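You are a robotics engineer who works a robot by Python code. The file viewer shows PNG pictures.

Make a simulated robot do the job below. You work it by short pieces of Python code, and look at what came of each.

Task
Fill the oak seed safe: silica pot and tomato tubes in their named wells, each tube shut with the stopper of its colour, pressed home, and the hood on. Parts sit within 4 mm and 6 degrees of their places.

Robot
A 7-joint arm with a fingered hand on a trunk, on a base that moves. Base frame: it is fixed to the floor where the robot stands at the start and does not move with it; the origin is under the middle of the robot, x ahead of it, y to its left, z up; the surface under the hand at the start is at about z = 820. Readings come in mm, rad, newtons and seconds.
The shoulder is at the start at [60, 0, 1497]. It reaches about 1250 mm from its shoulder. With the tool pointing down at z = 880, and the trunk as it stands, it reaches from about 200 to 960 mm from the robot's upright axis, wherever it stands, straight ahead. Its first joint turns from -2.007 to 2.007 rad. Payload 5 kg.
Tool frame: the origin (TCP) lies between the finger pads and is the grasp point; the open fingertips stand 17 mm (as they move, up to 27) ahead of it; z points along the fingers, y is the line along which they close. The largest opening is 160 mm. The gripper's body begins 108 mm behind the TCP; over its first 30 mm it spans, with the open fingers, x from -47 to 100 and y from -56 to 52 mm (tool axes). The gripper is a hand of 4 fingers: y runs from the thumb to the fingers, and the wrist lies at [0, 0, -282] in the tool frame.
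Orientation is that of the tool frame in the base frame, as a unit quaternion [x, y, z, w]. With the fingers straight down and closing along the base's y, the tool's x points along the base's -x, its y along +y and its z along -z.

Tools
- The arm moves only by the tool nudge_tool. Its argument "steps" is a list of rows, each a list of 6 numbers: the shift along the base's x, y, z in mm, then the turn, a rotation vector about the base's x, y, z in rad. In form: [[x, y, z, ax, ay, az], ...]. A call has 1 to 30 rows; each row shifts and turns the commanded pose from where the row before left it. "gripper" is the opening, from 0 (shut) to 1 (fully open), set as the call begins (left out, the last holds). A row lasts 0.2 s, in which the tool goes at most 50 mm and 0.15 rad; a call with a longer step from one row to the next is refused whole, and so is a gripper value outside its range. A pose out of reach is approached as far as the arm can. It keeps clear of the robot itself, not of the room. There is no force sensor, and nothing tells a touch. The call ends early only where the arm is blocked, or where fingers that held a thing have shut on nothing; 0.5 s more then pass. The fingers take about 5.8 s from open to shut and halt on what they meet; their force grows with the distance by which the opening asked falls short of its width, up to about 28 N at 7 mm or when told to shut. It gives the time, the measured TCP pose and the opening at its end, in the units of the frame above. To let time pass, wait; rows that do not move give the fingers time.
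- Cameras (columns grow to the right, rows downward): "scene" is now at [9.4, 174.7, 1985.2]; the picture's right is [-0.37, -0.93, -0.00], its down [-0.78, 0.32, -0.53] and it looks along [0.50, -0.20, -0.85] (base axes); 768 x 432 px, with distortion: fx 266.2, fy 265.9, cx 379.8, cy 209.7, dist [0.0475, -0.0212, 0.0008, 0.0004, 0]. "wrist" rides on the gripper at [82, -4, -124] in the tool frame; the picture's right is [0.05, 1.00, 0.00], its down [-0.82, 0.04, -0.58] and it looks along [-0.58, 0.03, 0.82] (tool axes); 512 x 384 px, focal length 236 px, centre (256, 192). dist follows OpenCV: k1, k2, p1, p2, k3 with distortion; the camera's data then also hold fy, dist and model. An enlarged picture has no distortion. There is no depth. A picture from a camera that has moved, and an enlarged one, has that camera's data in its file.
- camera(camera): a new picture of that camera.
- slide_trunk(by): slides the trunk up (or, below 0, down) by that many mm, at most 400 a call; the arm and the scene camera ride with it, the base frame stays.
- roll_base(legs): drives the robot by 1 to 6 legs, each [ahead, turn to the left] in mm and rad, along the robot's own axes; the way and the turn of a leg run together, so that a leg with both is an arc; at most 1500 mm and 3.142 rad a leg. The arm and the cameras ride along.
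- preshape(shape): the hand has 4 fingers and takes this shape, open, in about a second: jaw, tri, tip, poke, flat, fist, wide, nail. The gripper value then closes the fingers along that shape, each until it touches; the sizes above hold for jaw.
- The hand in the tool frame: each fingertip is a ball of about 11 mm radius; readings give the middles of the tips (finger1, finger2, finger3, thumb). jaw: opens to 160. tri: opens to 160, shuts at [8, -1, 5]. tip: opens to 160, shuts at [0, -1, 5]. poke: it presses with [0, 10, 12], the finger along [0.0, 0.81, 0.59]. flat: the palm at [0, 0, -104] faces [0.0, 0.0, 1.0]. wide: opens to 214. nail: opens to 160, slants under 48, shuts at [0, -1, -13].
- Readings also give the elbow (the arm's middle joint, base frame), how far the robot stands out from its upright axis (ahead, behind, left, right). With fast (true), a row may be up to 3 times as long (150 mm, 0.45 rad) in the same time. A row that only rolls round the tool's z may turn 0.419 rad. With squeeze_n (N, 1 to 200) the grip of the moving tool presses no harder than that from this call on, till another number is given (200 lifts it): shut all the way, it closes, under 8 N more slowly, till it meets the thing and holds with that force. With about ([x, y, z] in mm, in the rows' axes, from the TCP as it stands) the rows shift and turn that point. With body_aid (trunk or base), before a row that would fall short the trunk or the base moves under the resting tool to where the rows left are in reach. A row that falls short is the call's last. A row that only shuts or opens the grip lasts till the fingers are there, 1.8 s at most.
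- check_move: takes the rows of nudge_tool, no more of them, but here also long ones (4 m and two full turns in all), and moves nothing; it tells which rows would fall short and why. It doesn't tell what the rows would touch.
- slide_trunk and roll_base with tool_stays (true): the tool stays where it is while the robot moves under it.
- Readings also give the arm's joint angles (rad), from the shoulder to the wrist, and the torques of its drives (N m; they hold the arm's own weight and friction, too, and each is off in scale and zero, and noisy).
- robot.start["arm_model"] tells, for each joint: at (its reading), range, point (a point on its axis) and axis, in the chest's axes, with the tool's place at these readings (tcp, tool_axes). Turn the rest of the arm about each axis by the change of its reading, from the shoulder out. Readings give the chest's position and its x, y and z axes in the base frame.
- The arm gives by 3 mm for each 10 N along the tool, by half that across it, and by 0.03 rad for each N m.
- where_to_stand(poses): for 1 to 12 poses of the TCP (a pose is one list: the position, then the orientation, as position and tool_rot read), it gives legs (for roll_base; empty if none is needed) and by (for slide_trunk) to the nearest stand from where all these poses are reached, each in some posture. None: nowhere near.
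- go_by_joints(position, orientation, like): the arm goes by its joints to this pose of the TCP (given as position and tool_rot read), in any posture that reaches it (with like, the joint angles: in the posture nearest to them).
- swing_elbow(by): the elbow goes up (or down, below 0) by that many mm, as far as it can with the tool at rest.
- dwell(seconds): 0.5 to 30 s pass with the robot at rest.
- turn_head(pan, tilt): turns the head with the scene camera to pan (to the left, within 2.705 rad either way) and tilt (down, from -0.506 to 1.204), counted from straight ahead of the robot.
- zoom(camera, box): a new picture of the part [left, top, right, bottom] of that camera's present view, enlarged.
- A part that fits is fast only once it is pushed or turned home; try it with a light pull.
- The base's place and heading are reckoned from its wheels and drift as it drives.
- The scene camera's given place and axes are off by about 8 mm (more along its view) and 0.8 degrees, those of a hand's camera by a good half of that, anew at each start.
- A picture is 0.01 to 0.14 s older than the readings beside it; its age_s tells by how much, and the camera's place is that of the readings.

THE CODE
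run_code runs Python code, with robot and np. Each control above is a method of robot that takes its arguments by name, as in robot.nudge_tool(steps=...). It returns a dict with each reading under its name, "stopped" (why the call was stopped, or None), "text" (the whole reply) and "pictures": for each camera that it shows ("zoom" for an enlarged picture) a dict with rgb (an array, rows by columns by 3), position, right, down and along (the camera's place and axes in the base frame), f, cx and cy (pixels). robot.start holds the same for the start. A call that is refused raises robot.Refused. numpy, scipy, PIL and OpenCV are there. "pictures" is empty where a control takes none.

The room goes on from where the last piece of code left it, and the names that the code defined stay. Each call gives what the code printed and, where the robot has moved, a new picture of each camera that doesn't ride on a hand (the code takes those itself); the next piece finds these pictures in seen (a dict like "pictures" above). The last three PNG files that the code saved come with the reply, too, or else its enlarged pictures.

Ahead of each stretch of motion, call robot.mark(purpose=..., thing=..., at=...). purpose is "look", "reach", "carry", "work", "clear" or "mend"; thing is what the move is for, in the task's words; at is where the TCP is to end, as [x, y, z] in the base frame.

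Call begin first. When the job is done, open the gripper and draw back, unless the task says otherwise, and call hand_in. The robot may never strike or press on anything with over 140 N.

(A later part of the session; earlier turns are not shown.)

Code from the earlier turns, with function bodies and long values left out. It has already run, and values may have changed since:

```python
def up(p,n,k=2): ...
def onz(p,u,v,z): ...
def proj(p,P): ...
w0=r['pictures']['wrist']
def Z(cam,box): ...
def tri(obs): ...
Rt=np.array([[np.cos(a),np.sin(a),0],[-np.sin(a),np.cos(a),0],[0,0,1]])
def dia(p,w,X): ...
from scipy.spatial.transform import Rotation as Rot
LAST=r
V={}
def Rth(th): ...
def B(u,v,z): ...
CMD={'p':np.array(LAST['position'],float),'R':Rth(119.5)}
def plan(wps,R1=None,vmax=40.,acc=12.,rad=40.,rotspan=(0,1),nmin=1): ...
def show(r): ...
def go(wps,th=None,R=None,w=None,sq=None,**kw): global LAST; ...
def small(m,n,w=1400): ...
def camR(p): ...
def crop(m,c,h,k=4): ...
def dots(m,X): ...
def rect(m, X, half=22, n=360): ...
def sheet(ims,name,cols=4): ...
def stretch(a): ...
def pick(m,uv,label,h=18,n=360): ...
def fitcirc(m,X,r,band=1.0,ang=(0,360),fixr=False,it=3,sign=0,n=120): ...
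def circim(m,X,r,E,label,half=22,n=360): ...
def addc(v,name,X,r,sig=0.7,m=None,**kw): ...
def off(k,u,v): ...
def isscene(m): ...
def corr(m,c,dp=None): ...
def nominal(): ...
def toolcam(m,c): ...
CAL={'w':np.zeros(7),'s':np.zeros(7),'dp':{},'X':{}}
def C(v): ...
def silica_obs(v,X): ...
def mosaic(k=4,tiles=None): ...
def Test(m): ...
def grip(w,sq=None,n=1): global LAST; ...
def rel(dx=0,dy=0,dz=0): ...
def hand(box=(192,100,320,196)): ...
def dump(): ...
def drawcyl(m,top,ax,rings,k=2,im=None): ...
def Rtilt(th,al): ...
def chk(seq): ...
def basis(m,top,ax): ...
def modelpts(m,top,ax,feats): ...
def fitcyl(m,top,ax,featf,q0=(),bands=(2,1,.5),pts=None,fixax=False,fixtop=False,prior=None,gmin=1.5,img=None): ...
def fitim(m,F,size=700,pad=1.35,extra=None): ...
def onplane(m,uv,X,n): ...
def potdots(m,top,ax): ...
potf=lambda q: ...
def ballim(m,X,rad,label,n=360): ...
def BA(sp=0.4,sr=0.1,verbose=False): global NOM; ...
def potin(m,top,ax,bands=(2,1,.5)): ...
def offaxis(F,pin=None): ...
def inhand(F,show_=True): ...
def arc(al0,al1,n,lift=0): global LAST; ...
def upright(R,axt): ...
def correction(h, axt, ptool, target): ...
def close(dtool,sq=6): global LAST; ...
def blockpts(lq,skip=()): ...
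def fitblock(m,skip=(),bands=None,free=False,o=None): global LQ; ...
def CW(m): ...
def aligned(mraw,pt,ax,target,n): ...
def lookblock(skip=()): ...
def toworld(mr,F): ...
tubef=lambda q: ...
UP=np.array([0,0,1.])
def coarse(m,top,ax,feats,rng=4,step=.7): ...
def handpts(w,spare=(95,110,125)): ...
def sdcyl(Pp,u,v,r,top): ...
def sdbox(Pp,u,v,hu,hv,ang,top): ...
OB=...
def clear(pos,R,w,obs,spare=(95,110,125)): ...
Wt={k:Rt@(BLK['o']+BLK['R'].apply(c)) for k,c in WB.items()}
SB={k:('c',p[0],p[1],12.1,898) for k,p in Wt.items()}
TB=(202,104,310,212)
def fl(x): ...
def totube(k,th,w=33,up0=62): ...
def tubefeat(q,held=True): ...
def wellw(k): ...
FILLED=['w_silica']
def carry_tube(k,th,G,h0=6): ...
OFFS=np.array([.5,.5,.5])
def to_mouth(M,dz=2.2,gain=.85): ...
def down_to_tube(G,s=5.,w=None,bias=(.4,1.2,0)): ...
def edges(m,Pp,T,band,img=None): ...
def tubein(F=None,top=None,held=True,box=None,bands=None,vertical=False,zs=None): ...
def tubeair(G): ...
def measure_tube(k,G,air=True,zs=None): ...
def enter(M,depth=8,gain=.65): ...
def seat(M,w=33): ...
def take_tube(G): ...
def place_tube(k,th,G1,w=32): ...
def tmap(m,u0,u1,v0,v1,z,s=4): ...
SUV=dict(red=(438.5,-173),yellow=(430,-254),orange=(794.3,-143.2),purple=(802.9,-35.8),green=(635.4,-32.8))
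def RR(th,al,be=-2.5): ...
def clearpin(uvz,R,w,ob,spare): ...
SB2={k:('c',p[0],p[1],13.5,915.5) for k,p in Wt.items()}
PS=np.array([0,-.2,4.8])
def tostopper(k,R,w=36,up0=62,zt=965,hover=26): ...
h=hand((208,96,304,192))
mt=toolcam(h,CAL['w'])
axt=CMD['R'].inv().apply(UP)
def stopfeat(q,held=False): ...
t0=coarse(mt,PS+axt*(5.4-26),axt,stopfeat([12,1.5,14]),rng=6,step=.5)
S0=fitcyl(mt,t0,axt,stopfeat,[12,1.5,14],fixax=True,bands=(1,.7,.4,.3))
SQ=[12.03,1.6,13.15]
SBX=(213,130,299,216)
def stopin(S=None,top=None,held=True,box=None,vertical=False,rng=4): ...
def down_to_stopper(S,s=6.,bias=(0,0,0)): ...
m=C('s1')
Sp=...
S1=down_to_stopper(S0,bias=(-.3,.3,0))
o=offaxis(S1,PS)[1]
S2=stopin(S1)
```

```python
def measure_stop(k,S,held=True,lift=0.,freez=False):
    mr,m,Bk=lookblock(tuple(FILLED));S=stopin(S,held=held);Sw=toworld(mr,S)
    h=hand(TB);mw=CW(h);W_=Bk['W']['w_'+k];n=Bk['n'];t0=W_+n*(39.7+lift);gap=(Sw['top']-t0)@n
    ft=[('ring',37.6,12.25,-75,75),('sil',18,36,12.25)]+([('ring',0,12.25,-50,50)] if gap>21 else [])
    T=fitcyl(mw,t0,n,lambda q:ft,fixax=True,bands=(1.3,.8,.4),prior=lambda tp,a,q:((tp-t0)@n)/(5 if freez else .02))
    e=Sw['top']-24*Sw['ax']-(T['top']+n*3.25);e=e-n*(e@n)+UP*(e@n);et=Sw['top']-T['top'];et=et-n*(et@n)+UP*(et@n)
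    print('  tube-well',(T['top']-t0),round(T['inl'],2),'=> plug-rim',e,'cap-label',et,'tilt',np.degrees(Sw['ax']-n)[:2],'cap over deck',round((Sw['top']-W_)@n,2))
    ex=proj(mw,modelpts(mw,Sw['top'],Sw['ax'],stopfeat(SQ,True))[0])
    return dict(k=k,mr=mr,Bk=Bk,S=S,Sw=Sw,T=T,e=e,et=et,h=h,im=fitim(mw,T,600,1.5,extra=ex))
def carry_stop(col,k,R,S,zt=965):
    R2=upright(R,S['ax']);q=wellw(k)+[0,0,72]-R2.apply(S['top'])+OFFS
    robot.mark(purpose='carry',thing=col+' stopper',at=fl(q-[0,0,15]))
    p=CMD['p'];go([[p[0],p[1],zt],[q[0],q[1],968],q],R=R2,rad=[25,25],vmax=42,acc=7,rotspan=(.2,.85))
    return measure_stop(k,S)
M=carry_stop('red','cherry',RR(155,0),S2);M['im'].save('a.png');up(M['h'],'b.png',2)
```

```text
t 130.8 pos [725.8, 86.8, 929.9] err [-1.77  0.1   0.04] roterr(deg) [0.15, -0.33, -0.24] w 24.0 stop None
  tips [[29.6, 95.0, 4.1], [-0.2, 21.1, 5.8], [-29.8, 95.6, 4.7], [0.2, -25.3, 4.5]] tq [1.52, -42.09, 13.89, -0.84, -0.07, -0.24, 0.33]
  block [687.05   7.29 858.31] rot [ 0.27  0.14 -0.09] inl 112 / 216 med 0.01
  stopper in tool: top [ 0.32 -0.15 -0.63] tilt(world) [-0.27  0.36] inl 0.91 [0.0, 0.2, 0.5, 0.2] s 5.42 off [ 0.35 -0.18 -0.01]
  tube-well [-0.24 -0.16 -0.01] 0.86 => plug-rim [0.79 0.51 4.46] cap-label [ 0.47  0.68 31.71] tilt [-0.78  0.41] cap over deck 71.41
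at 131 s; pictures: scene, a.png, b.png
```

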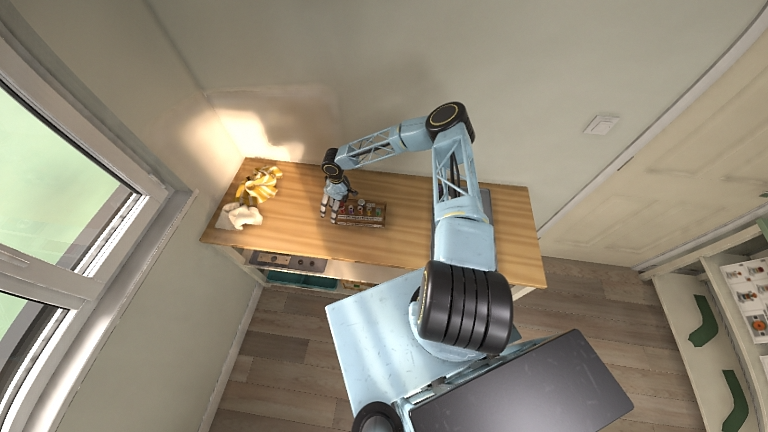

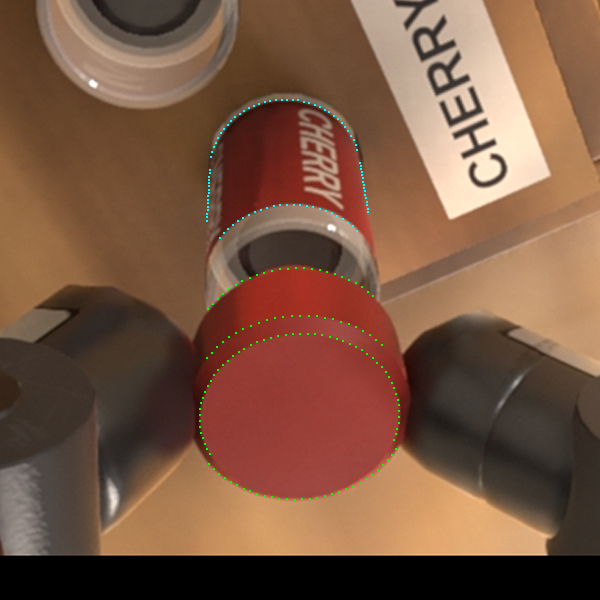

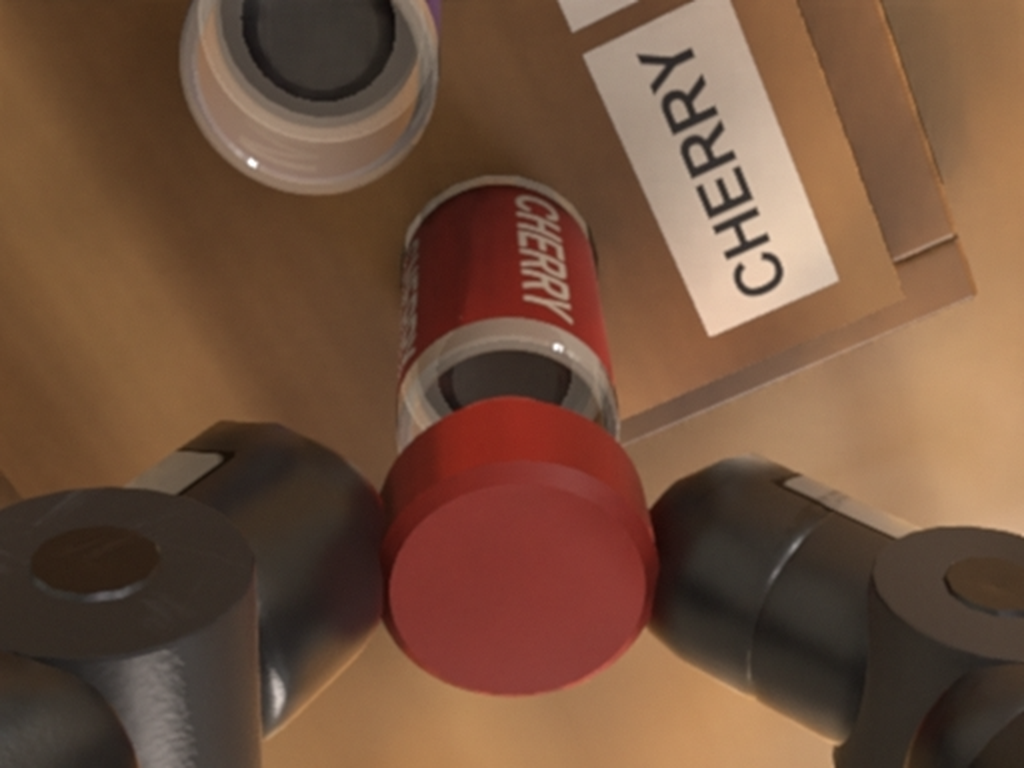

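```python
def insert_stop(M,col,over=0.,gain=.7):
    n=M['Bk']['n'];pt=M['Sw']['top']-24*M['Sw']['ax'];tg=M['T']['top']+n*(3.25+2)+np.r_[(1-gain)*M['e'][:2],0]
    ax=M['Sw']['ax']*.7+n*.3;ax/=np.linalg.norm(ax)
    q,S=aligned(M['mr'],pt,ax,tg,n);q2=q-[0,0,29.25-17.1+over]
    robot.mark(purpose='work',thing=col+' stopper',at=fl(q2))
    go([q,q2],R=S,acc=1.5,vmax=2.5,rad=.5,rotspan=(0,.2));return measure_stop(M['k'],M['S'])
M=insert_stop(M,'red');M['im'].save('a.png')
```

```text
t 132.5 pos [725.1, 86.2, 916.6] err [-2.13 -0.04  1.36] roterr(deg) [0.08, -0.44, -0.34] w 24.1 stop None
  tips [[29.6, 95.0, 4.1], [-0.2, 21.1, 5.8], [-29.8, 95.6, 4.7], [0.2, -25.3, 4.5]] tq [2.29, -39.73, 13.58, -0.75, 0.19, -0.09, 0.09]
  block [687.53   7.11 858.19] rot [ 0.27  0.18 -0.  ] inl 114 / 216 med 0.02
  stopper in tool: top [ 0.2  -0.13 -0.6 ] tilt(world) [ 0.29 -0.2 ] inl 0.94 [0.1, 0.2, 0.2, 0.2] s 5.4 off [ 0.21 -0.13 -0.01]
  tube-well [-0.16 -0.17 -0.  ] 0.96 => plug-rim [-0.05  0.08 -9.96] cap-label [-0.21  0.06 17.29] tilt [-0.4  -0.05] cap over deck 56.98
at 133 s; pictures: scene, a.png
```

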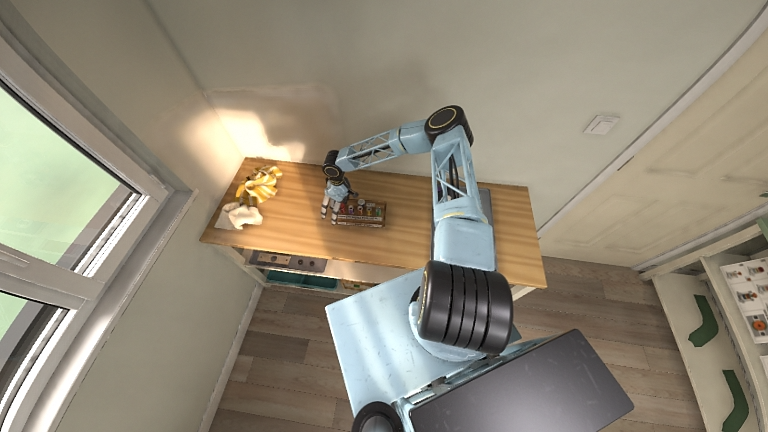

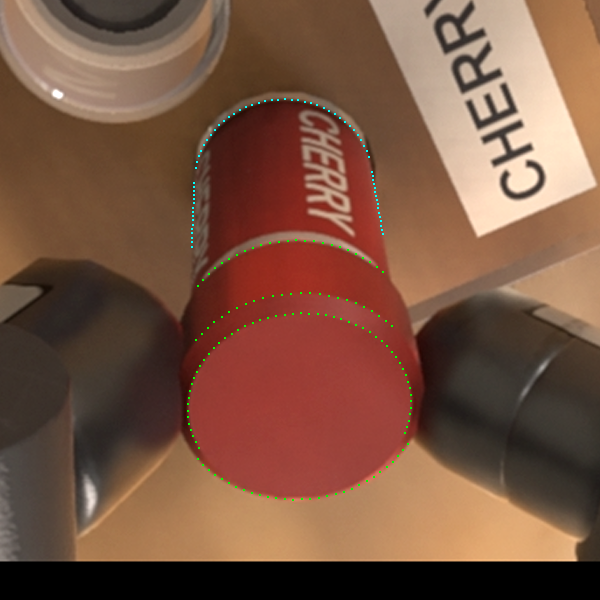

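```python
q0=CMD['p'].copy()
go([rel(0,0,-4.5)],acc=1.5,vmax=1.5)
M1=measure_stop('cherry',M['S'])
go([q0+[0,0,4]],acc=2,vmax=3)
M2=measure_stop('cherry',M1['S'],lift=1.5,freez=True)
sheet([M1['im'],M2['im']],'a.png',2)
```

```text
t 133.3 pos [727.3, 86.5, 913.5] err [0.07 0.26 2.76] roterr(deg) [0.08, -0.44, -0.34] w 24.2 stop None
  tips [[29.6, 95.0, 4.1], [-0.2, 21.1, 5.8], [-29.8, 95.6, 4.7], [0.0, -25.1, 3.2]] tq [0.32, -36.9, 11.43, -1.57, 0.14, -0.16, 0.12]
  block [687.81   6.67 858.73] rot [0.2  0.17 0.01] inl 112 / 216 med 0.03
  stopper in tool: top [ 0.12  0.04 -1.28] tilt(world) [0.59 0.2 ] inl 0.96 [0.2, 0.0, 0.2, 0.4] s 6.09 off [ 0.18 -0.01 -0.  ]
  tube-well [-0.04  0.03 -0.  ] 0.91 => plug-rim [  0.54   0.6  -11.37] cap-label [ 0.53  0.74 15.88] tilt [-0.02  0.34] cap over deck 55.58
t 134.5 pos [726.8, 87.6, 918.7] err [-0.43  1.36 -0.54] roterr(deg) [0.08, -0.44, -0.34] w 24.1 stop None
  tips [[29.6, 95.0, 4.1], [-0.2, 21.1, 5.8], [-29.8, 95.6, 4.7], [0.0, -25.1, 3.2]] tq [1.95, -39.92, 14.06, -2.03, 0.19, -0.18, 0.07]
  block [687.82   5.65 858.44] rot [ 0.24  0.13 -0.16] inl 112 / 216 med 0.04
  stopper in tool: top [ 0.24  0.07 -0.75] tilt(world) [0.01 0.16] inl 0.97 [0.2, 0.0, 0.2, 0.3] s 5.56 off [0.24 0.02 0.  ]
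  tube-well [ 1.42  1.9  -1.19] 0.99 => plug-rim [-1.21 -0.65 -6.52] cap-label [-1.45 -0.52 20.72] tilt [-0.6   0.31] cap over deck 60.73
at 135 s; pictures: scene, a.png
```

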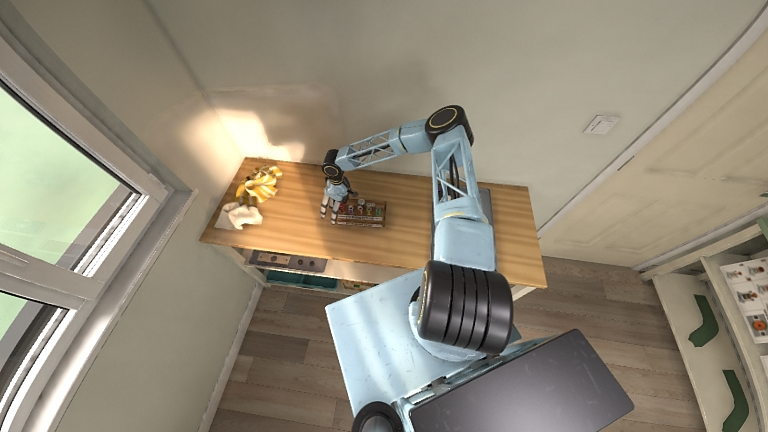

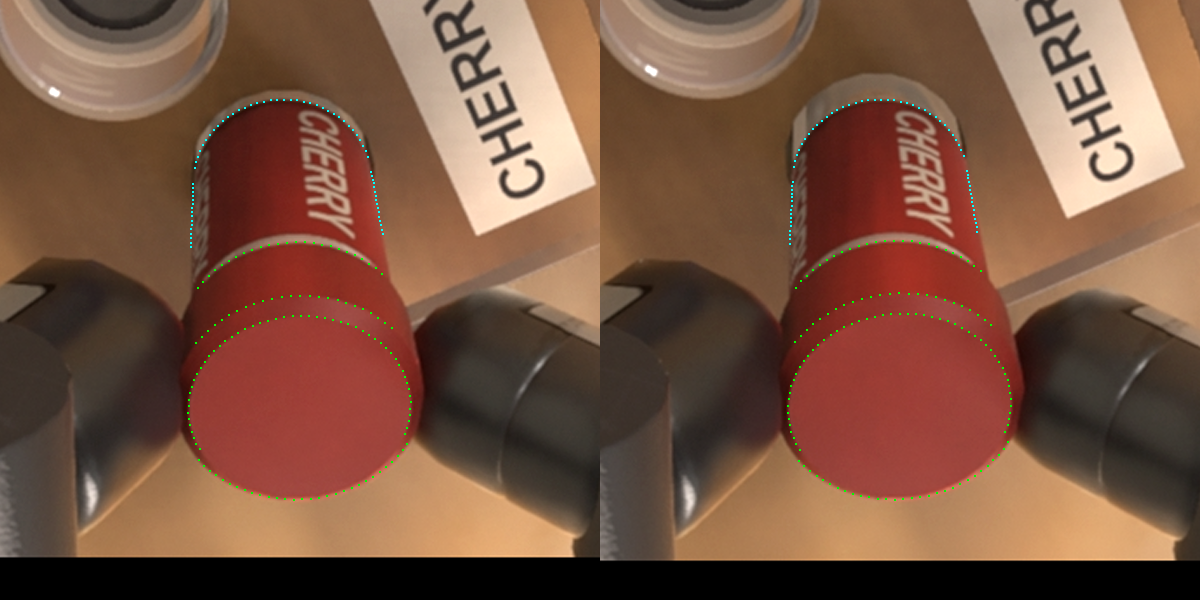

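```python
def gapof(M):
    mt=toolcam(M['h'],CAL['w']);S=M['S'];best=None
    for g0 in (17.1,19,21,23):
        G=fitcyl(mt,S['top'],S['ax'],lambda q:[('ring',q[0],12.25,-35,35),('ring',q[0]+37.6,12.25,-60,60),('sil',36,52,12.25)]+stopfeat(SQ,True),[g0],bands=(.4,.3,.3),prior=lambda tp,a,q:(tp-S['top'])/.1)
        sc=G['res'][0]+G['res'][1]-G['inl']*5
        if best is None or sc<best[0]: best=(sc,G)
    G=best[1];print('  cap top over label',G['q'],'tilt(world)',np.degrees(CMD['R'].apply(G['ax'])[:2]),round(G['inl'],2),G['res']);return G
for Mx in (M,M1,M2): Gg=gapof(Mx)
fitim(toolcam(M2['h'],CAL['w']),Gg,800,1.3).save('a.png')
```

```text
cap top over label [17.79] tilt(world) [ 0.29 -0.23] 0.94 [0.0, 0.1, 0.5, 0.0, 0.0, 0.2, 0.2]
  cap top over label [17.41] tilt(world) [0.7  0.21] 0.96 [0.0, 0.0, 0.5, 0.0, 0.2, 0.2, 0.4]
  cap top over label [17.4] tilt(world) [0.02 0.37] 0.93 [0.0, 0.2, 0.4, 0.2, 0.2, 0.3, 0.3]
at 135 s; pictures: a.png
```

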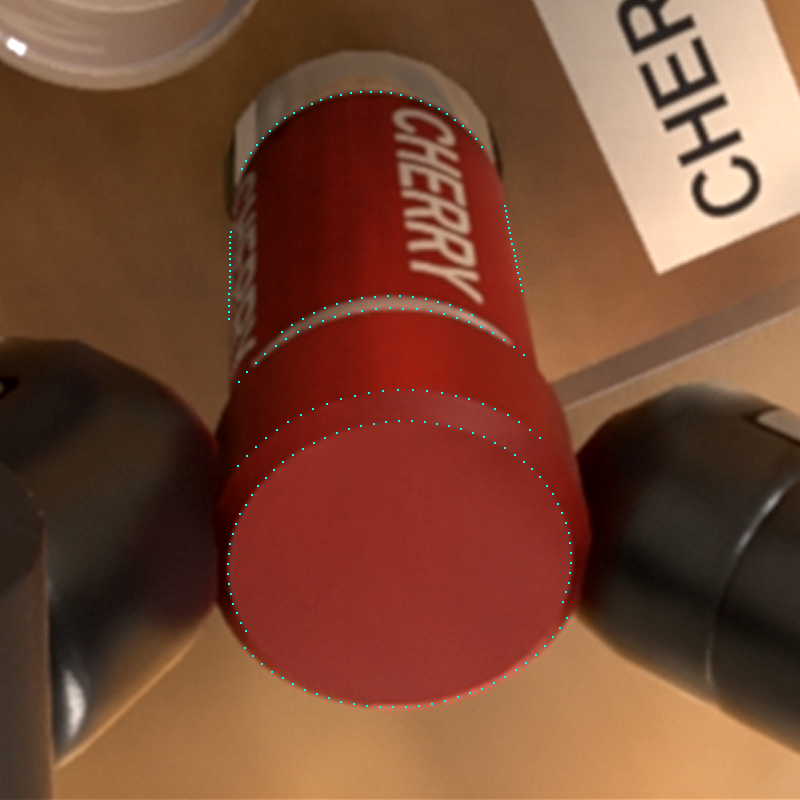

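```python
def finish_stop(M,col,w=35):
    hgt=(M['Sw']['top']-M['Bk']['W']['w_'+M['k']])@M['Bk']['n']
    go([rel(0,0,-(hgt-56.9)-.3)],acc=2,vmax=3)
    robot.mark(purpose='clear',thing=col+' stopper',at=fl(rel(0,0,50)))
    grip(w,n=1);M3=measure_stop(M['k'],M['S'],held=False);gapof(M3);return M3
def hover_stop(k,R,**kw):
    tostopper(k,R,w=None,up0=55,**kw);ax=CMD['R'].inv().apply(UP);t0=PS+ax*(5.4-26)
    c=proj(toolcam(w0,CAL['w']),t0-ax*6);S=stopin(top=t0,held=False,vertical=True,rng=6,box=(c[0]-45,c[1]-45,c[0]+45,c[1]+45))
    print(toworld(S['h'],S)['top'],B(*SUV[k],845.9));assert S['inl']>.7 and np.linalg.norm(S['top']-t0)<6;return S
M3=finish_stop(M2,'red')
S0=hover_stop('yellow',RR(135,0));S1=down_to_stopper(S0,bias=(-.6,0,0))
sheet([M3['im'],S0['im'],S1['im']],'a.png',3)
```

```text
t 135.4 pos [727.9, 86.7, 915.7] err [0.67 0.46 0.58] roterr(deg) [0.08, -0.44, -0.34] w 24.1 stop None
  tips [[29.6, 95.0, 4.1], [-0.2, 21.1, 5.8], [-29.8, 95.6, 4.7], [0.0, -25.1, 3.2]] tq [1.7, -40.38, 13.76, -1.12, -0.07, -0.34, 0.17]
t 137.1 pos [727.9, 86.7, 915.9] err [0.67 0.46 0.78] roterr(deg) [0.08, -0.44, -0.34] w 33.5 stop None
  tips [[29.3, 123.2, -12.5], [-0.3, 28.2, 7.3], [-30.7, 124.0, -14.4], [0.0, -29.2, 4.2]] tq [1.11, -41.03, 14.25, -1.04, 0.13, -0.07, 0.09]
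  block [686.87   6.84 859.  ] rot [ 0.15  0.23 -0.04] inl 112 / 216 med 0.02
  stopper in tool: top [ 0.39 -0.37  0.32] tilt(world) [ 0.4  -0.22] inl 0.94 [0.0, 0.2, 0.1, 0.1, 0.0] s 4.47 off [ 0.4  -0.33 -0.01]
  tube-well [ 0.62  0.16 -0.  ] 0.91 => plug-rim [  0.31   0.45 -11.13] cap-label [ 0.21  0.42 16.12] tilt [-0.24 -0.08] cap over deck 55.82
  cap top over label [17.48] tilt(world) [ 0.39 -0.08] 0.97 [0.0, 0.0, 0.5, 0.0, 0.0, 0.2, 0.4]
t 142.1 pos [248.3, -432.7, 870.4] err [-0.88  0.12 -0.9 ] roterr(deg) [0.17, -0.08, -0.21] w 33.6 stop None
  tips [[29.4, 123.9, -13.3], [-0.3, 28.2, 7.3], [-30.5, 122.6, -12.6], [0.0, -29.2, 4.2]] tq [1.84, -37.23, 7.4, 0.86, 0.19, 0.05, 0.19]
  stopper in tool: top [-0.56 -2.41 26.07] tilt(world) [ 0. -0.] inl 0.99 [0.2, 0.0, 0.2, 0.2, 0.3] s -21.34 off [-0.56 -1.28 -0.06]
[ 248.79 -432.97  842.91] [ 249.18 -432.81  845.9 ]
t 143.6 pos [248.0, -435.0, 842.9] err [-1.48 -0.93 -1.06] roterr(deg) [0.19, -0.2, -0.1] w 33.6 stop None
  tips [[29.4, 123.9, -13.3], [-0.3, 28.2, 7.3], [-30.5, 122.6, -12.6], [0.0, -29.2, 4.2]] tq [0.64, -36.87, 6.69, 1.45, 0.12, -0.15, 0.26]
  stopper in tool: top [-1.48  0.71 -2.37] tilt(world) [ 0. -0.] inl 0.98 [0.3, 0.0, 0.2, 0.3, 0.3] s 7.21 off [-1.48  0.6   0.03]
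at 144 s; pictures: scene, a.png
```

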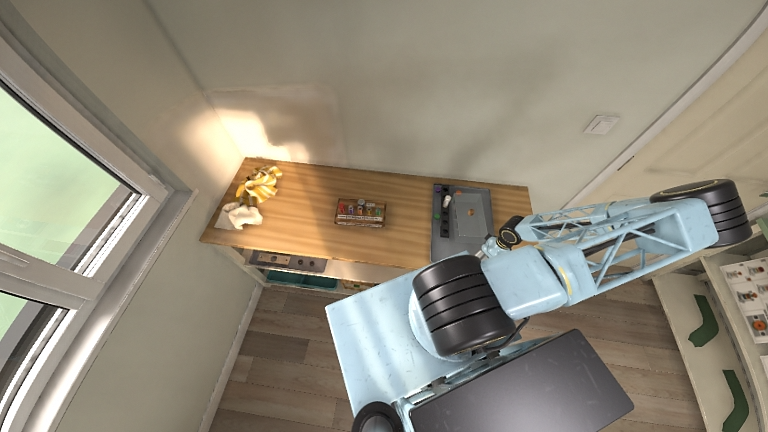

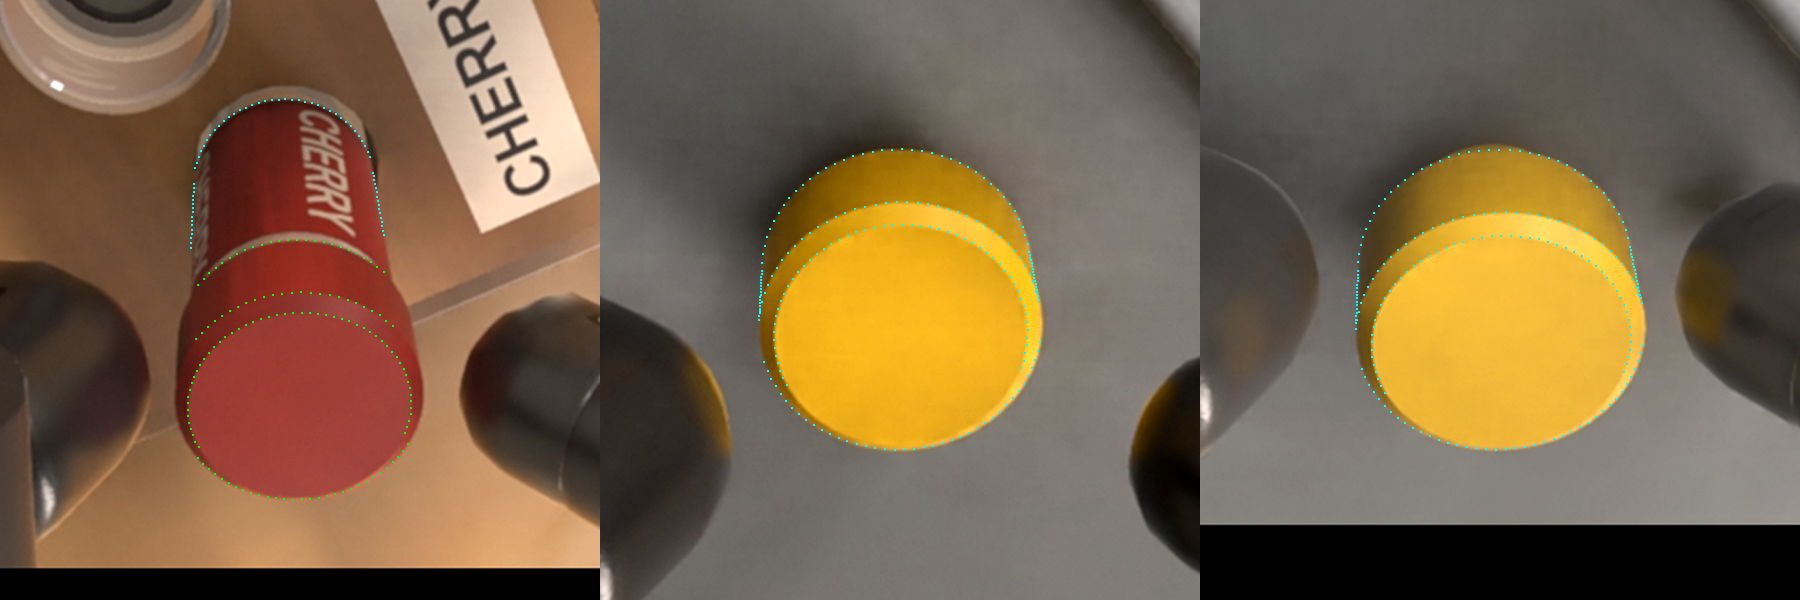

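```python
def stopfeat(q,held=False):
    a=55 if held else 80
    return [('ring',0,q[0],-110,110),('ring',q[1],13.5,-a,a),('ring',q[2],13.5,-a,-25),('ring',q[2],13.5,25,a),('ring',q[1],13.5,120 if held else 100,240 if held else 260)]+([] if held else [('sil',3,12,13.5)])
def press_stop(M,col):
    assert np.hypot(*M['e'][:2])<2.5 and M['e'][2]>1.5 and M['S']['inl']>.7 and M['T']['inl']>.6
    M1=insert_stop(M,col,over=4.5);g1=gapof(M1);globals()['M1']=M1;sheet([M['im'],M1['im']],'a.png',2)
    assert g1['q'][0]<17.9 and g1['inl']>.7
    go([rel(0,0,8.5)],acc=2,vmax=3)
    M2=measure_stop(M['k'],M1['S'],lift=4);g2=gapof(M2);sheet([M['im'],M1['im'],M2['im']],'a.png',3);return M2
o=offaxis(S1,PS)[1]
close(o*.85+[0,0,-.7]);S2=stopin(S1)
assert S2['inl']>.7 and abs(offaxis(S2,PS)[1][0])<1.2 and 21<LAST['gripper_width']<27
M=carry_stop('yellow','pear',RR(155,0),S2);M['im'].save('a.png')
M2=press_stop(M,'yellow')
```

```text
t 144.6 pos [250.0, -433.9, 844.7] err [-0.57 -0.63  0.04] roterr(deg) [0.19, -0.2, -0.1] w 23.9 stop None
  tips [[30.0, 119.9, -12.1], [0.4, 21.6, 5.8], [-30.3, 118.3, -8.8], [0.5, -24.6, 4.7]] tq [0.77, -38.4, 6.94, 0.58, -0.01, -0.15, 0.22]
  stopper in tool: top [ 1.16 -0.03 -1.9 ] tilt(world) [ 0.24 -0.29] inl 0.98 [0.1, 0.2, 0.1, 0.2, 0.2] s 6.7 off [ 1.17 -0.08 -0.01]
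t 149.7 pos [667.9, -32.4, 930.0] err [-2.03 -0.95  1.13] roterr(deg) [0.16, -0.25, 0.02] w 24.0 stop None
  tips [[30.4, 99.2, 3.1], [0.4, 21.6, 5.8], [-30.5, 103.5, 0.0], [0.5, -24.6, 4.7]] tq [1.29, -38.56, 12.07, -1.08, 0.02, -0.12, 0.19]
  block [689.41   7.48 858.9 ] rot [ 0.19 -0.    0.03] inl 132 / 216 med 0.04
  stopper in tool: top [ 1.18 -0.51 -2.58] tilt(world) [ 0.3  -0.87] inl 1.0 [0.1, 0.2, 0.2, 0.2, 0.2] s 7.37 off [ 1.16 -0.48 -0.01]
  tube-well [ 0.32 -0.43 -0.  ] 0.93 => plug-rim [-0.16  0.27  6.05] cap-label [-0.2  -0.05 33.3 ] tilt [-0.11 -0.78] cap over deck 73.0
t 151.8 pos [667.6, -31.4, 908.1] err [-2.47  0.03 -0.06] roterr(deg) [-0.23, -0.02, 0.14] w 24.6 stop None
  tips [[30.4, 99.2, 3.1], [-0.3, 19.8, 5.9], [-30.5, 103.5, 0.0], [-0.4, -23.6, 4.6]] tq [0.6, -37.84, 11.69, -1.2, 0.1, 0.05, 0.2]
  block [687.47   6.32 859.32] rot [0.22 0.13 0.02] inl 131 / 216 med 0.02
  stopper in tool: top [ 1.07 -0.15 -6.83] tilt(world) [-0.37 -0.54] inl 0.97 [0.1, 0.2, 0.7, 0.3, 0.2] s 11.64 off [ 0.9  -0.26  0.01]
  tube-well [-0.92  0.16  0.  ] 0.96 => plug-rim [  0.08   0.23 -10.46] cap-label [-0.14  0.2  16.79] tilt [-0.52 -0.06] cap over deck 56.49
  cap top over label [17.36] tilt(world) [-0.27 -0.44] 0.96 [0.3, 0.2, 0.0, 0.0, 0.3, 0.7, 0.4, 0.2]
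t 153.0 pos [669.3, -33.2, 915.9] err [-0.77 -1.77 -0.76] roterr(deg) [-0.23, -0.02, 0.14] w 24.2 stop None
  tips [[30.4, 99.2, 3.1], [-0.3, 19.8, 5.9], [-30.9, 101.4, 2.5], [0.0, -23.5, 3.0]] tq [1.09, -40.14, 13.05, -0.18, 0.03, 0.0, 0.23]
  block [687.77   6.87 858.98] rot [ 0.19  0.14 -0.06] inl 124 / 216 med 0.03
  stopper in tool: top [ 1.2  -1.21 -6.6 ] tilt(world) [-0.2  -0.67] inl 0.97 [0.1, 0.2, 0.4, 0.4, 0.1] s 11.39 off [ 1.05 -1.28 -0.02]
  tube-well [ 0.7  -0.88 -0.  ] 0.86 => plug-rim [-0.19 -0.4  -8.7 ] cap-label [-0.32 -0.48 18.55] tilt [-0.29 -0.2 ] cap over deck 62.25
  cap top over label [17.3] tilt(world) [ 0.09 -0.61] 0.93 [0.2, 0.0, 0.1, 0.2, 0.3, 1.0, 0.5, 0.3]
at 153 s; pictures: scene, a.png
```

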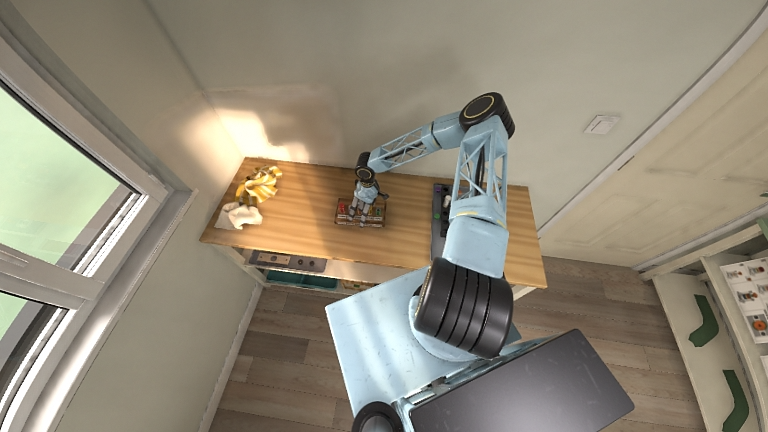

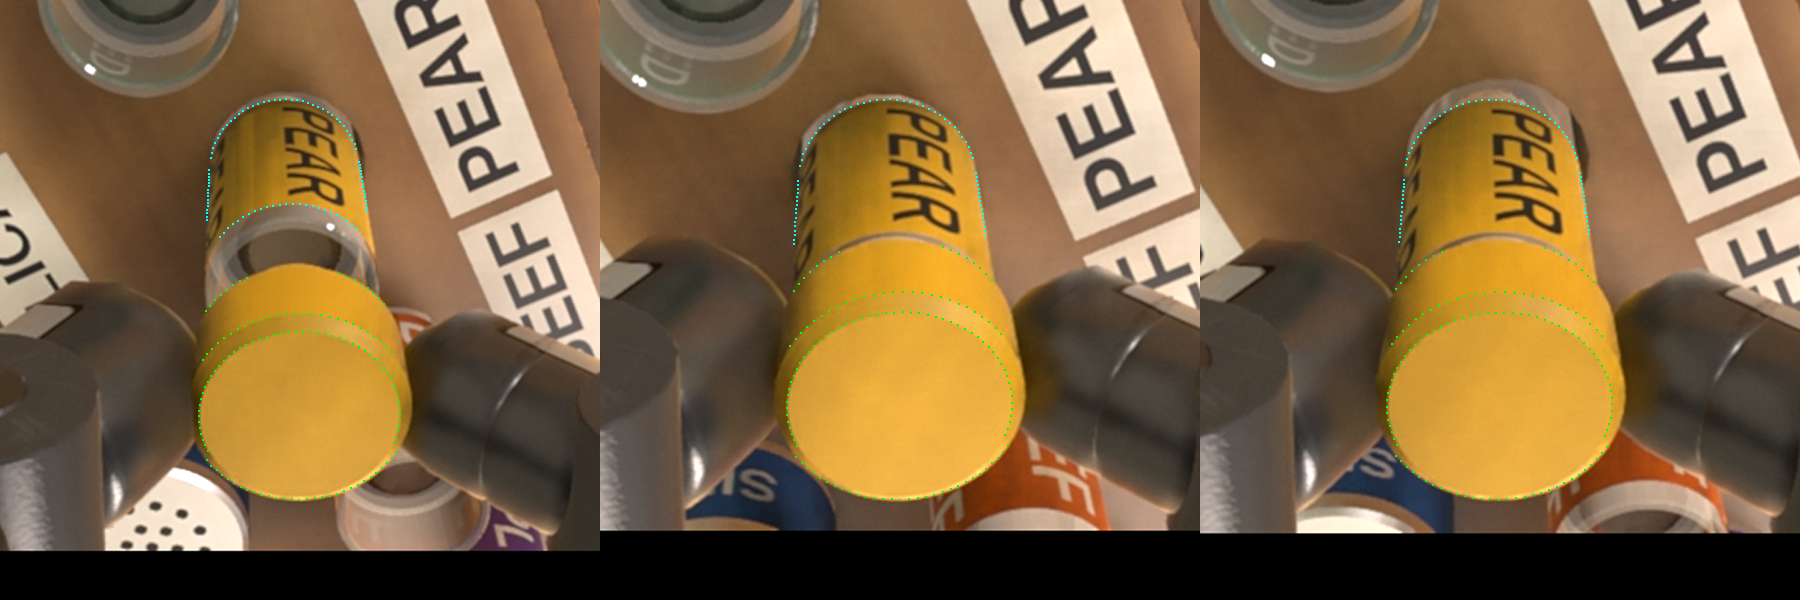

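```python
robot.mark(purpose='work',thing='yellow stopper',at=fl(rel(0,0,0)))
go([rel(-.3,.9,-5.4)],acc=2,vmax=3)
grip(32,n=1)
go([rel(0,0,6)],acc=3)
S=dict(M2['S']);S['top']=PS+S['ax']*5.5;S=stopin(S,held=False);s_,o=offaxis(S,PS)
close(o*.6+[0,0,(5.5-s_)*.6],sq=13);S=stopin(S)
go([rel(0,0,-4)],acc=1.5,vmax=1.5);M1=measure_stop('pear',S);gapof(M1)
go([rel(0,0,8)],acc=2,vmax=3);M2=measure_stop('pear',M1['S'],lift=4);gapof(M2)
sheet([M1['im'],M2['im']],'a.png',2)
```

```text
t 153.9 pos [669.0, -30.6, 910.5] err [-0.77 -0.07 -0.76] roterr(deg) [-0.23, -0.02, 0.03] w 23.3 stop None
  tips [[30.4, 99.2, 3.1], [-0.6, 19.3, 5.4], [-30.9, 101.4, 2.5], [0.7, -22.2, 2.5]] tq [1.18, -39.45, 12.97, -0.95, -0.11, 0.03, 0.32]
t 155.4 pos [669.2, -30.5, 910.3] err [-0.57  0.03 -0.96] roterr(deg) [-0.23, -0.02, 0.14] w 32.8 stop None
  tips [[30.0, 117.8, -9.5], [-0.2, 25.8, 6.0], [-30.2, 113.6, -5.5], [0.1, -28.2, 3.4]] tq [0.7, -39.39, 12.86, -1.13, -0.02, -0.2, 0.2]
t 156.2 pos [668.7, -31.5, 916.6] err [-1.07 -0.97 -0.66] roterr(deg) [-0.34, -0.06, 0.14] w 32.4 stop None
  tips [[30.2, 124.1, -15.5], [-0.2, 25.8, 6.0], [-29.2, 113.5, -4.9], [0.7, -29.0, 3.4]] tq [1.24, -39.44, 13.23, -1.36, 0.24, 0.12, 0.25]
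  stopper in tool: top [ 0.92 -0.99  0.2 ] tilt(world) [-0.07 -0.53] inl 0.97 [0.2, 0.2, 0.2, 0.5, 0.0, 0.5] s 4.59 off [ 0.87 -0.9  -0.01]
t 157.9 pos [668.7, -31.8, 915.9] err [-0.95 -0.54 -0.8 ] roterr(deg) [-0.23, -0.02, 0.03] w 23.3 stop None
  tips [[29.5, 102.4, 1.3], [0.1, 21.2, 6.4], [-30.3, 107.1, -0.5], [-0.1, -22.9, 2.1]] tq [0.94, -38.73, 12.36, -0.86, 0.16, -0.08, 0.15]
  stopper in tool: top [ 1.12  1.21 -1.08] tilt(world) [-1.23 -0.42] inl 0.98 [0.2, 0.2, 0.5, 0.5, 0.1] s 5.95 off [0.96 1.19 0.07]
t 158.8 pos [668.1, -32.8, 914.8] err [-1.55 -1.54  2.1 ] roterr(deg) [-0.2, -0.13, 0.03] w 23.3 stop None
  tips [[29.5, 94.8, 3.7], [0.1, 21.2, 6.4], [-29.9, 102.1, 2.2], [-0.1, -22.9, 2.1]] tq [0.63, -35.74, 10.65, -0.76, 0.29, 0.01, 0.24]
  block [688.49   5.37 858.02] rot [ 0.08 -0.14 -0.01] inl 119 / 216 med 0.23
  stopper in tool: top [ 1.11  1.17 -1.75] tilt(world) [-0.85 -0.5 ] inl 0.98 [0.2, 0.2, 0.7, 0.6, 0.1] s 6.61 off [0.97 1.15 0.06]
  tube-well [-0.69  0.88 -0.  ] 0.99 => plug-rim [  0.03   0.42 -10.65] cap-label [-0.38  0.39 16.59] tilt [-0.97 -0.06] cap over deck 56.29
  cap top over label [17.42] tilt(world) [-0.67 -0.25] 0.94 [0.2, 0.2, 0.2, 0.2, 0.2, 1.1, 0.6, 0.3]
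t 159.8 pos [668.3, -31.5, 919.7] err [-1.35 -0.24 -1.  ] roterr(deg) [-0.2, -0.13, 0.03] w 23.3 stop None
  tips [[29.5, 94.8, 3.7], [0.1, 21.2, 6.4], [-29.9, 102.1, 2.2], [-0.1, -22.9, 2.1]] tq [0.65, -38.4, 12.69, -0.61, 0.42, -0.08, 0.19]
  block [686.76   6.89 858.3 ] rot [0.03 0.17 0.01] inl 126 / 216 med 0.02
  stopper in tool: top [ 1.05  1.15 -1.15] tilt(world) [-1.48 -0.59] inl 0.96 [0.0, 0.2, 0.6, 0.6, 0.2] s 6.03 off [0.86 1.13 0.07]
  tube-well [-0.71  1.05  0.  ] 0.96 => plug-rim [-0.29  0.21 -9.9 ] cap-label [-0.96  0.19 17.34] tilt [-1.61 -0.06] cap over deck 61.04
  cap top over label [17.42] tilt(world) [-1.08 -0.33] 0.95 [0.2, 0.2, 0.0, 0.0, 0.3, 0.9, 0.1, 0.3]
at 160 s; pictures: scene, a.png
```

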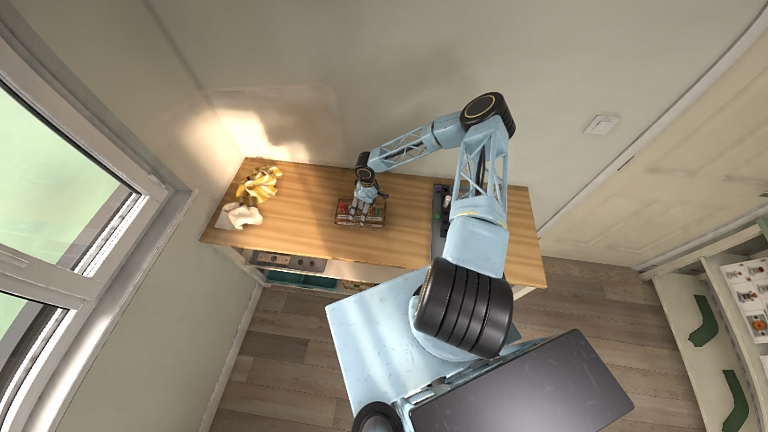

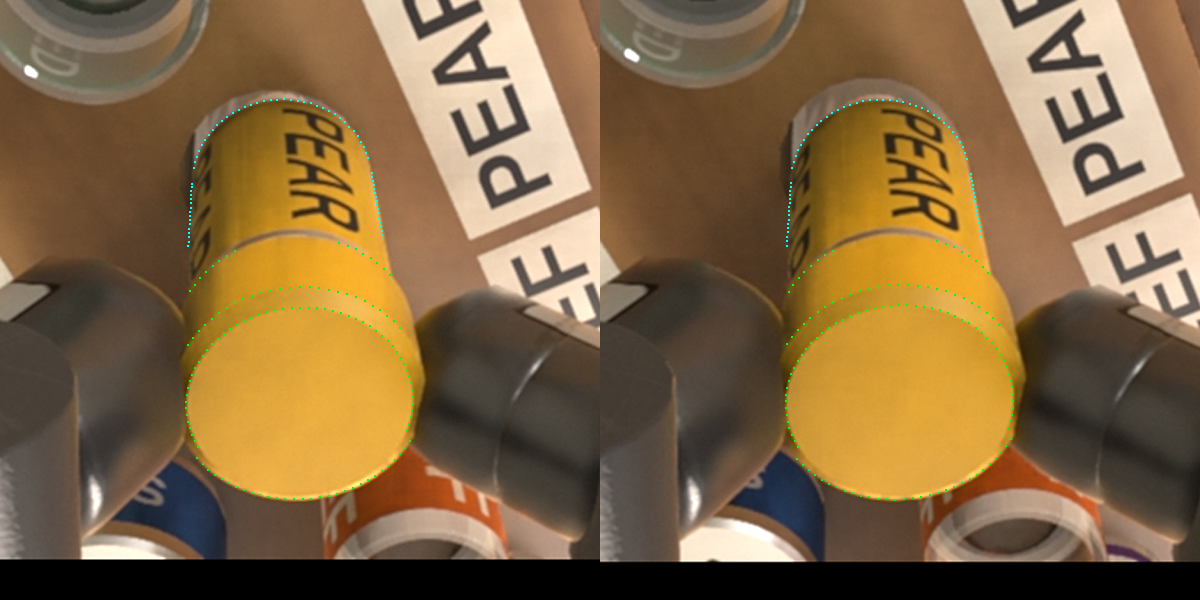

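```python
M3=finish_stop(M2,'yellow',w=35.5)
S0=hover_stop('green',RR(175,14),zt=975)
V['g1']=mosaic();small(V['g1'],'b.png',1400)
sheet([M3['im'],S0['im']],'a.png',2);print(LAST['joint angles'])
```

```text
t 160.9 pos [667.8, -31.6, 916.7] err [-1.85 -0.34  0.44] roterr(deg) [-0.2, -0.13, 0.03] w 23.3 stop None
  tips [[29.5, 94.8, 3.7], [0.1, 21.2, 6.4], [-29.9, 102.1, 2.2], [-0.1, -22.9, 2.1]] tq [0.44, -38.78, 11.38, -0.15, 0.3, -0.21, 0.2]
t 162.4 pos [667.9, -31.6, 916.6] err [-1.75 -0.34  0.34] roterr(deg) [-0.09, -0.1, 0.14] w 36.9 stop None
  tips [[30.8, 123.5, -13.2], [0.0, 27.7, 6.3], [-29.6, 121.5, -11.9], [-0.4, -30.0, 3.9]] tq [0.43, -39.34, 12.76, -0.74, 0.12, -0.12, 0.14]
  block [687.58   7.12 858.4 ] rot [0.17 0.05 0.03] inl 139 / 216 med 0.02
  stopper in tool: top [ 0.05 -0.88 -0.47] tilt(world) [-0.07 -0.47] inl 0.97 [0.2, 0.2, 0.3, 0.3, 0.0, 0.3] s 5.25 off [-0.   -0.81 -0.02]
  tube-well [0.25 0.39 0.  ] 0.93 => plug-rim [  0.17   0.16 -10.41] cap-label [ 0.1   0.15 16.84] tilt [-0.16 -0.03] cap over deck 56.54
  cap top over label [17.4] tilt(world) [ 0.   -0.45] 0.97 [0.2, 0.0, 0.2, 0.2, 0.3, 0.8, 0.8, 0.0]
t 165.9 pos [534.0, -339.5, 871.7] err [-3.53  0.98  0.54] roterr(deg) [0.19, -0.03, -0.21] w 36.9 stop None
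  tips [[29.8, 124.7, -15.3], [0.0, 27.7, 6.3], [-31.1, 124.7, -15.3], [-0.4, -30.0, 3.9]] tq [1.88, -41.26, 8.64, -2.24, 0.04, 0.44, 0.17]
  stopper in tool: top [-5.11 -2.52 23.93] tilt(world) [-0. -0.] inl 0.94 [0.2, 0.2, 0.0, 0.2, 0.2, 0.6] s -19.88 off [-0.31 -1.45 -0.14]
[ 536.58 -341.81  846.19] [ 536.87 -341.43  845.9 ]
[1.066, 1.497, 0.677, 1.707, -1.67, 0.918, -1.876]
at 166 s; pictures: scene, b.png, a.png
```

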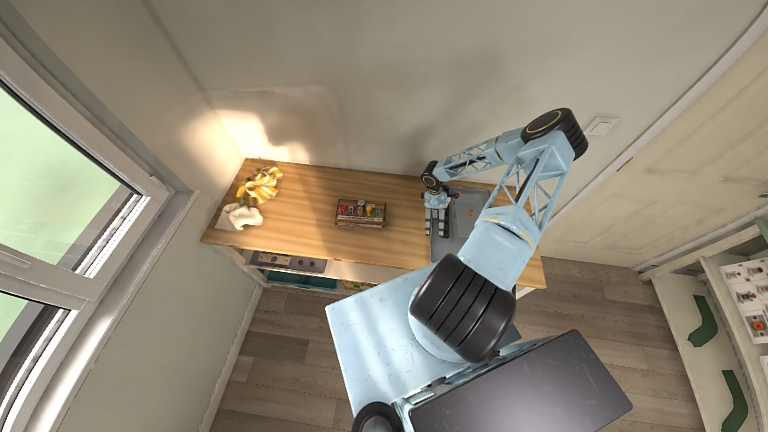

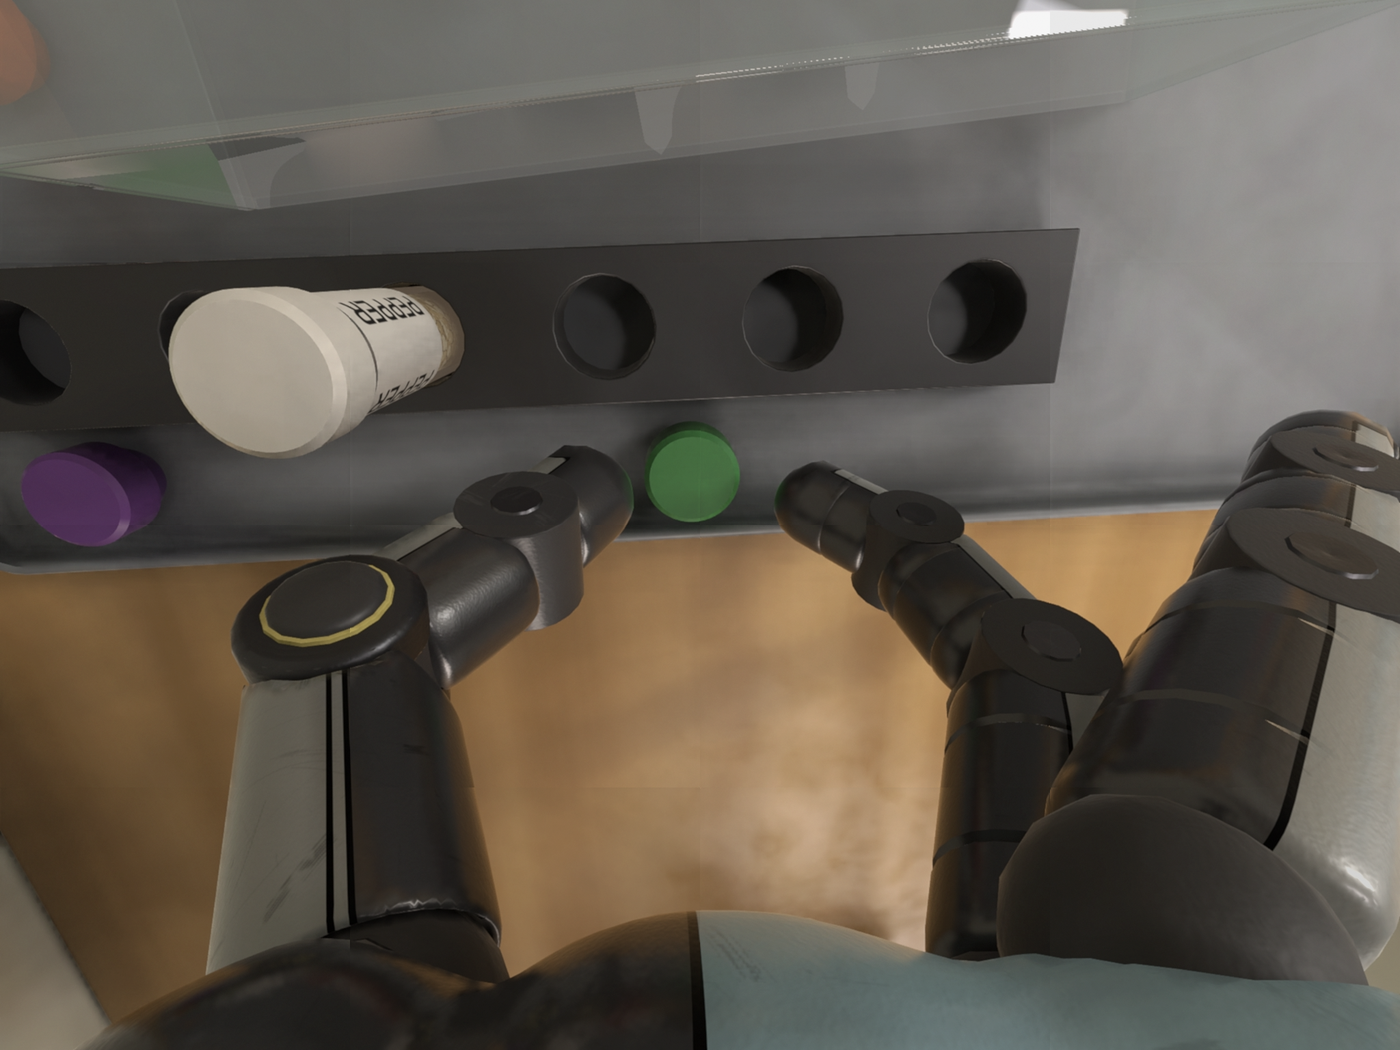

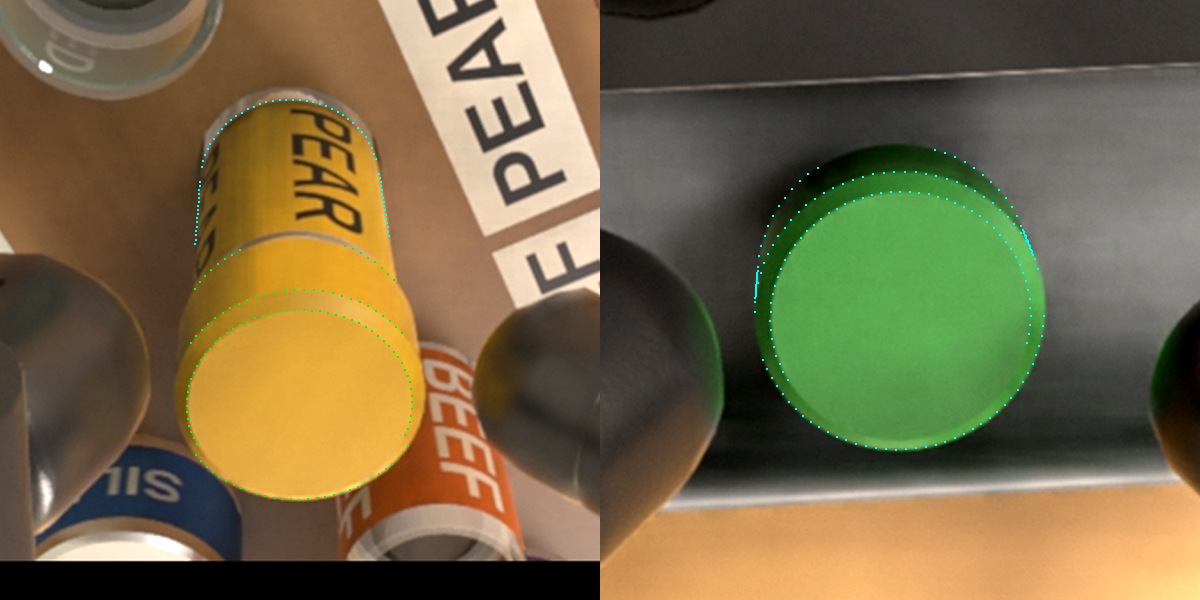

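```python
for k in('red','yellow','green'): OB.pop(k)
ob={a:b for a,b in OB.items() if a!='tray'};c_=clearpin([*SUV['green'],841],RR(175,14),37,ob,(123,));print(c_);assert c_[0]>3.5
S1=down_to_stopper(S0,s=4.6,bias=(0,-.6,0))
def take_stop(S1,s=5.):
    s_,o=offaxis(S1,PS);assert S1['inl']>.7 and abs(o[0])<2.5
    close(o*.65-S1['ax']*(s-.5-s_)*.7);S2=stopin(S1)
    assert S2['inl']>.7 and abs(offaxis(S2,PS)[1][0])<1.4 and 21<LAST['gripper_width']<27;return S2
S2=take_stop(S1)
M=carry_stop('green','striped',RR(175,14),S2,zt=968);sheet([S1['im'],S2['im'],M['im']],'a.png',3)
```

```text
(6.2, 'rack')
t 167.2 pos [535.2, -340.3, 846.6] err [-3.23  0.39 -0.11] roterr(deg) [0.19, -0.03, -0.21] w 36.9 stop None
  tips [[29.8, 124.7, -15.3], [0.0, 27.7, 6.3], [-31.1, 124.7, -15.3], [-0.4, -30.0, 3.9]] tq [0.59, -41.07, 9.77, -2.73, -0.06, 0.49, 0.12]
  stopper in tool: top [ 1.41 -0.19  0.54] tilt(world) [ 0. -0.] inl 0.95 [0.3, 0.2, 0.0, 0.3, 0.2, 0.4] s 4.47 off [ 0.33 -0.18  0.07]
t 169.1 pos [535.5, -341.9, 846.4] err [-2.9  -0.96 -0.28] roterr(deg) [0.14, -0.18, -0.19] w 24.0 stop None
  tips [[29.1, 107.5, -1.6], [-0.5, 21.4, 5.7], [-29.4, 104.0, 1.2], [-0.2, -23.3, 4.8]] tq [1.22, -40.38, 9.87, -1.79, 0.1, 0.55, 0.07]
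  stopper in tool: top [ 0.44 -0.02 -0.62] tilt(world) [ 0.01 -0.09] inl 0.98 [0.0, 0.2, 0.0, 0.2, 0.0] s 5.37 off [-0.87 -0.05 -0.22]
t 172.8 pos [648.6, -72.1, 929.9] err [-1.16 -0.65 -0.16] roterr(deg) [0.21, -0.03, 0.21] w 23.8 stop None
  tips [[29.1, 107.5, -1.6], [-0.5, 21.4, 5.7], [-29.9, 95.1, 5.0], [-0.2, -23.3, 4.8]] tq [1.17, -39.94, 12.07, -1.44, 0.07, 0.43, 0.19]
  block [687.21   5.37 859.9 ] rot [ 0.02 -0.1   0.06] inl 158 / 216 med 0.03
  stopper in tool: top [ 0.3  -0.02 -0.4 ] tilt(world) [-0.1   0.23] inl 0.95 [0.0, 0.3, 0.3, 0.3, 0.2] s 5.12 off [-0.93 -0.06 -0.23]
  tube-well [-0.41 -0.87 -0.  ] 0.96 => plug-rim [0.19 1.81 3.09] cap-label [ 0.16  1.91 30.34] tilt [-0.06  0.26] cap over deck 70.03
at 173 s; pictures: scene, a.png
```

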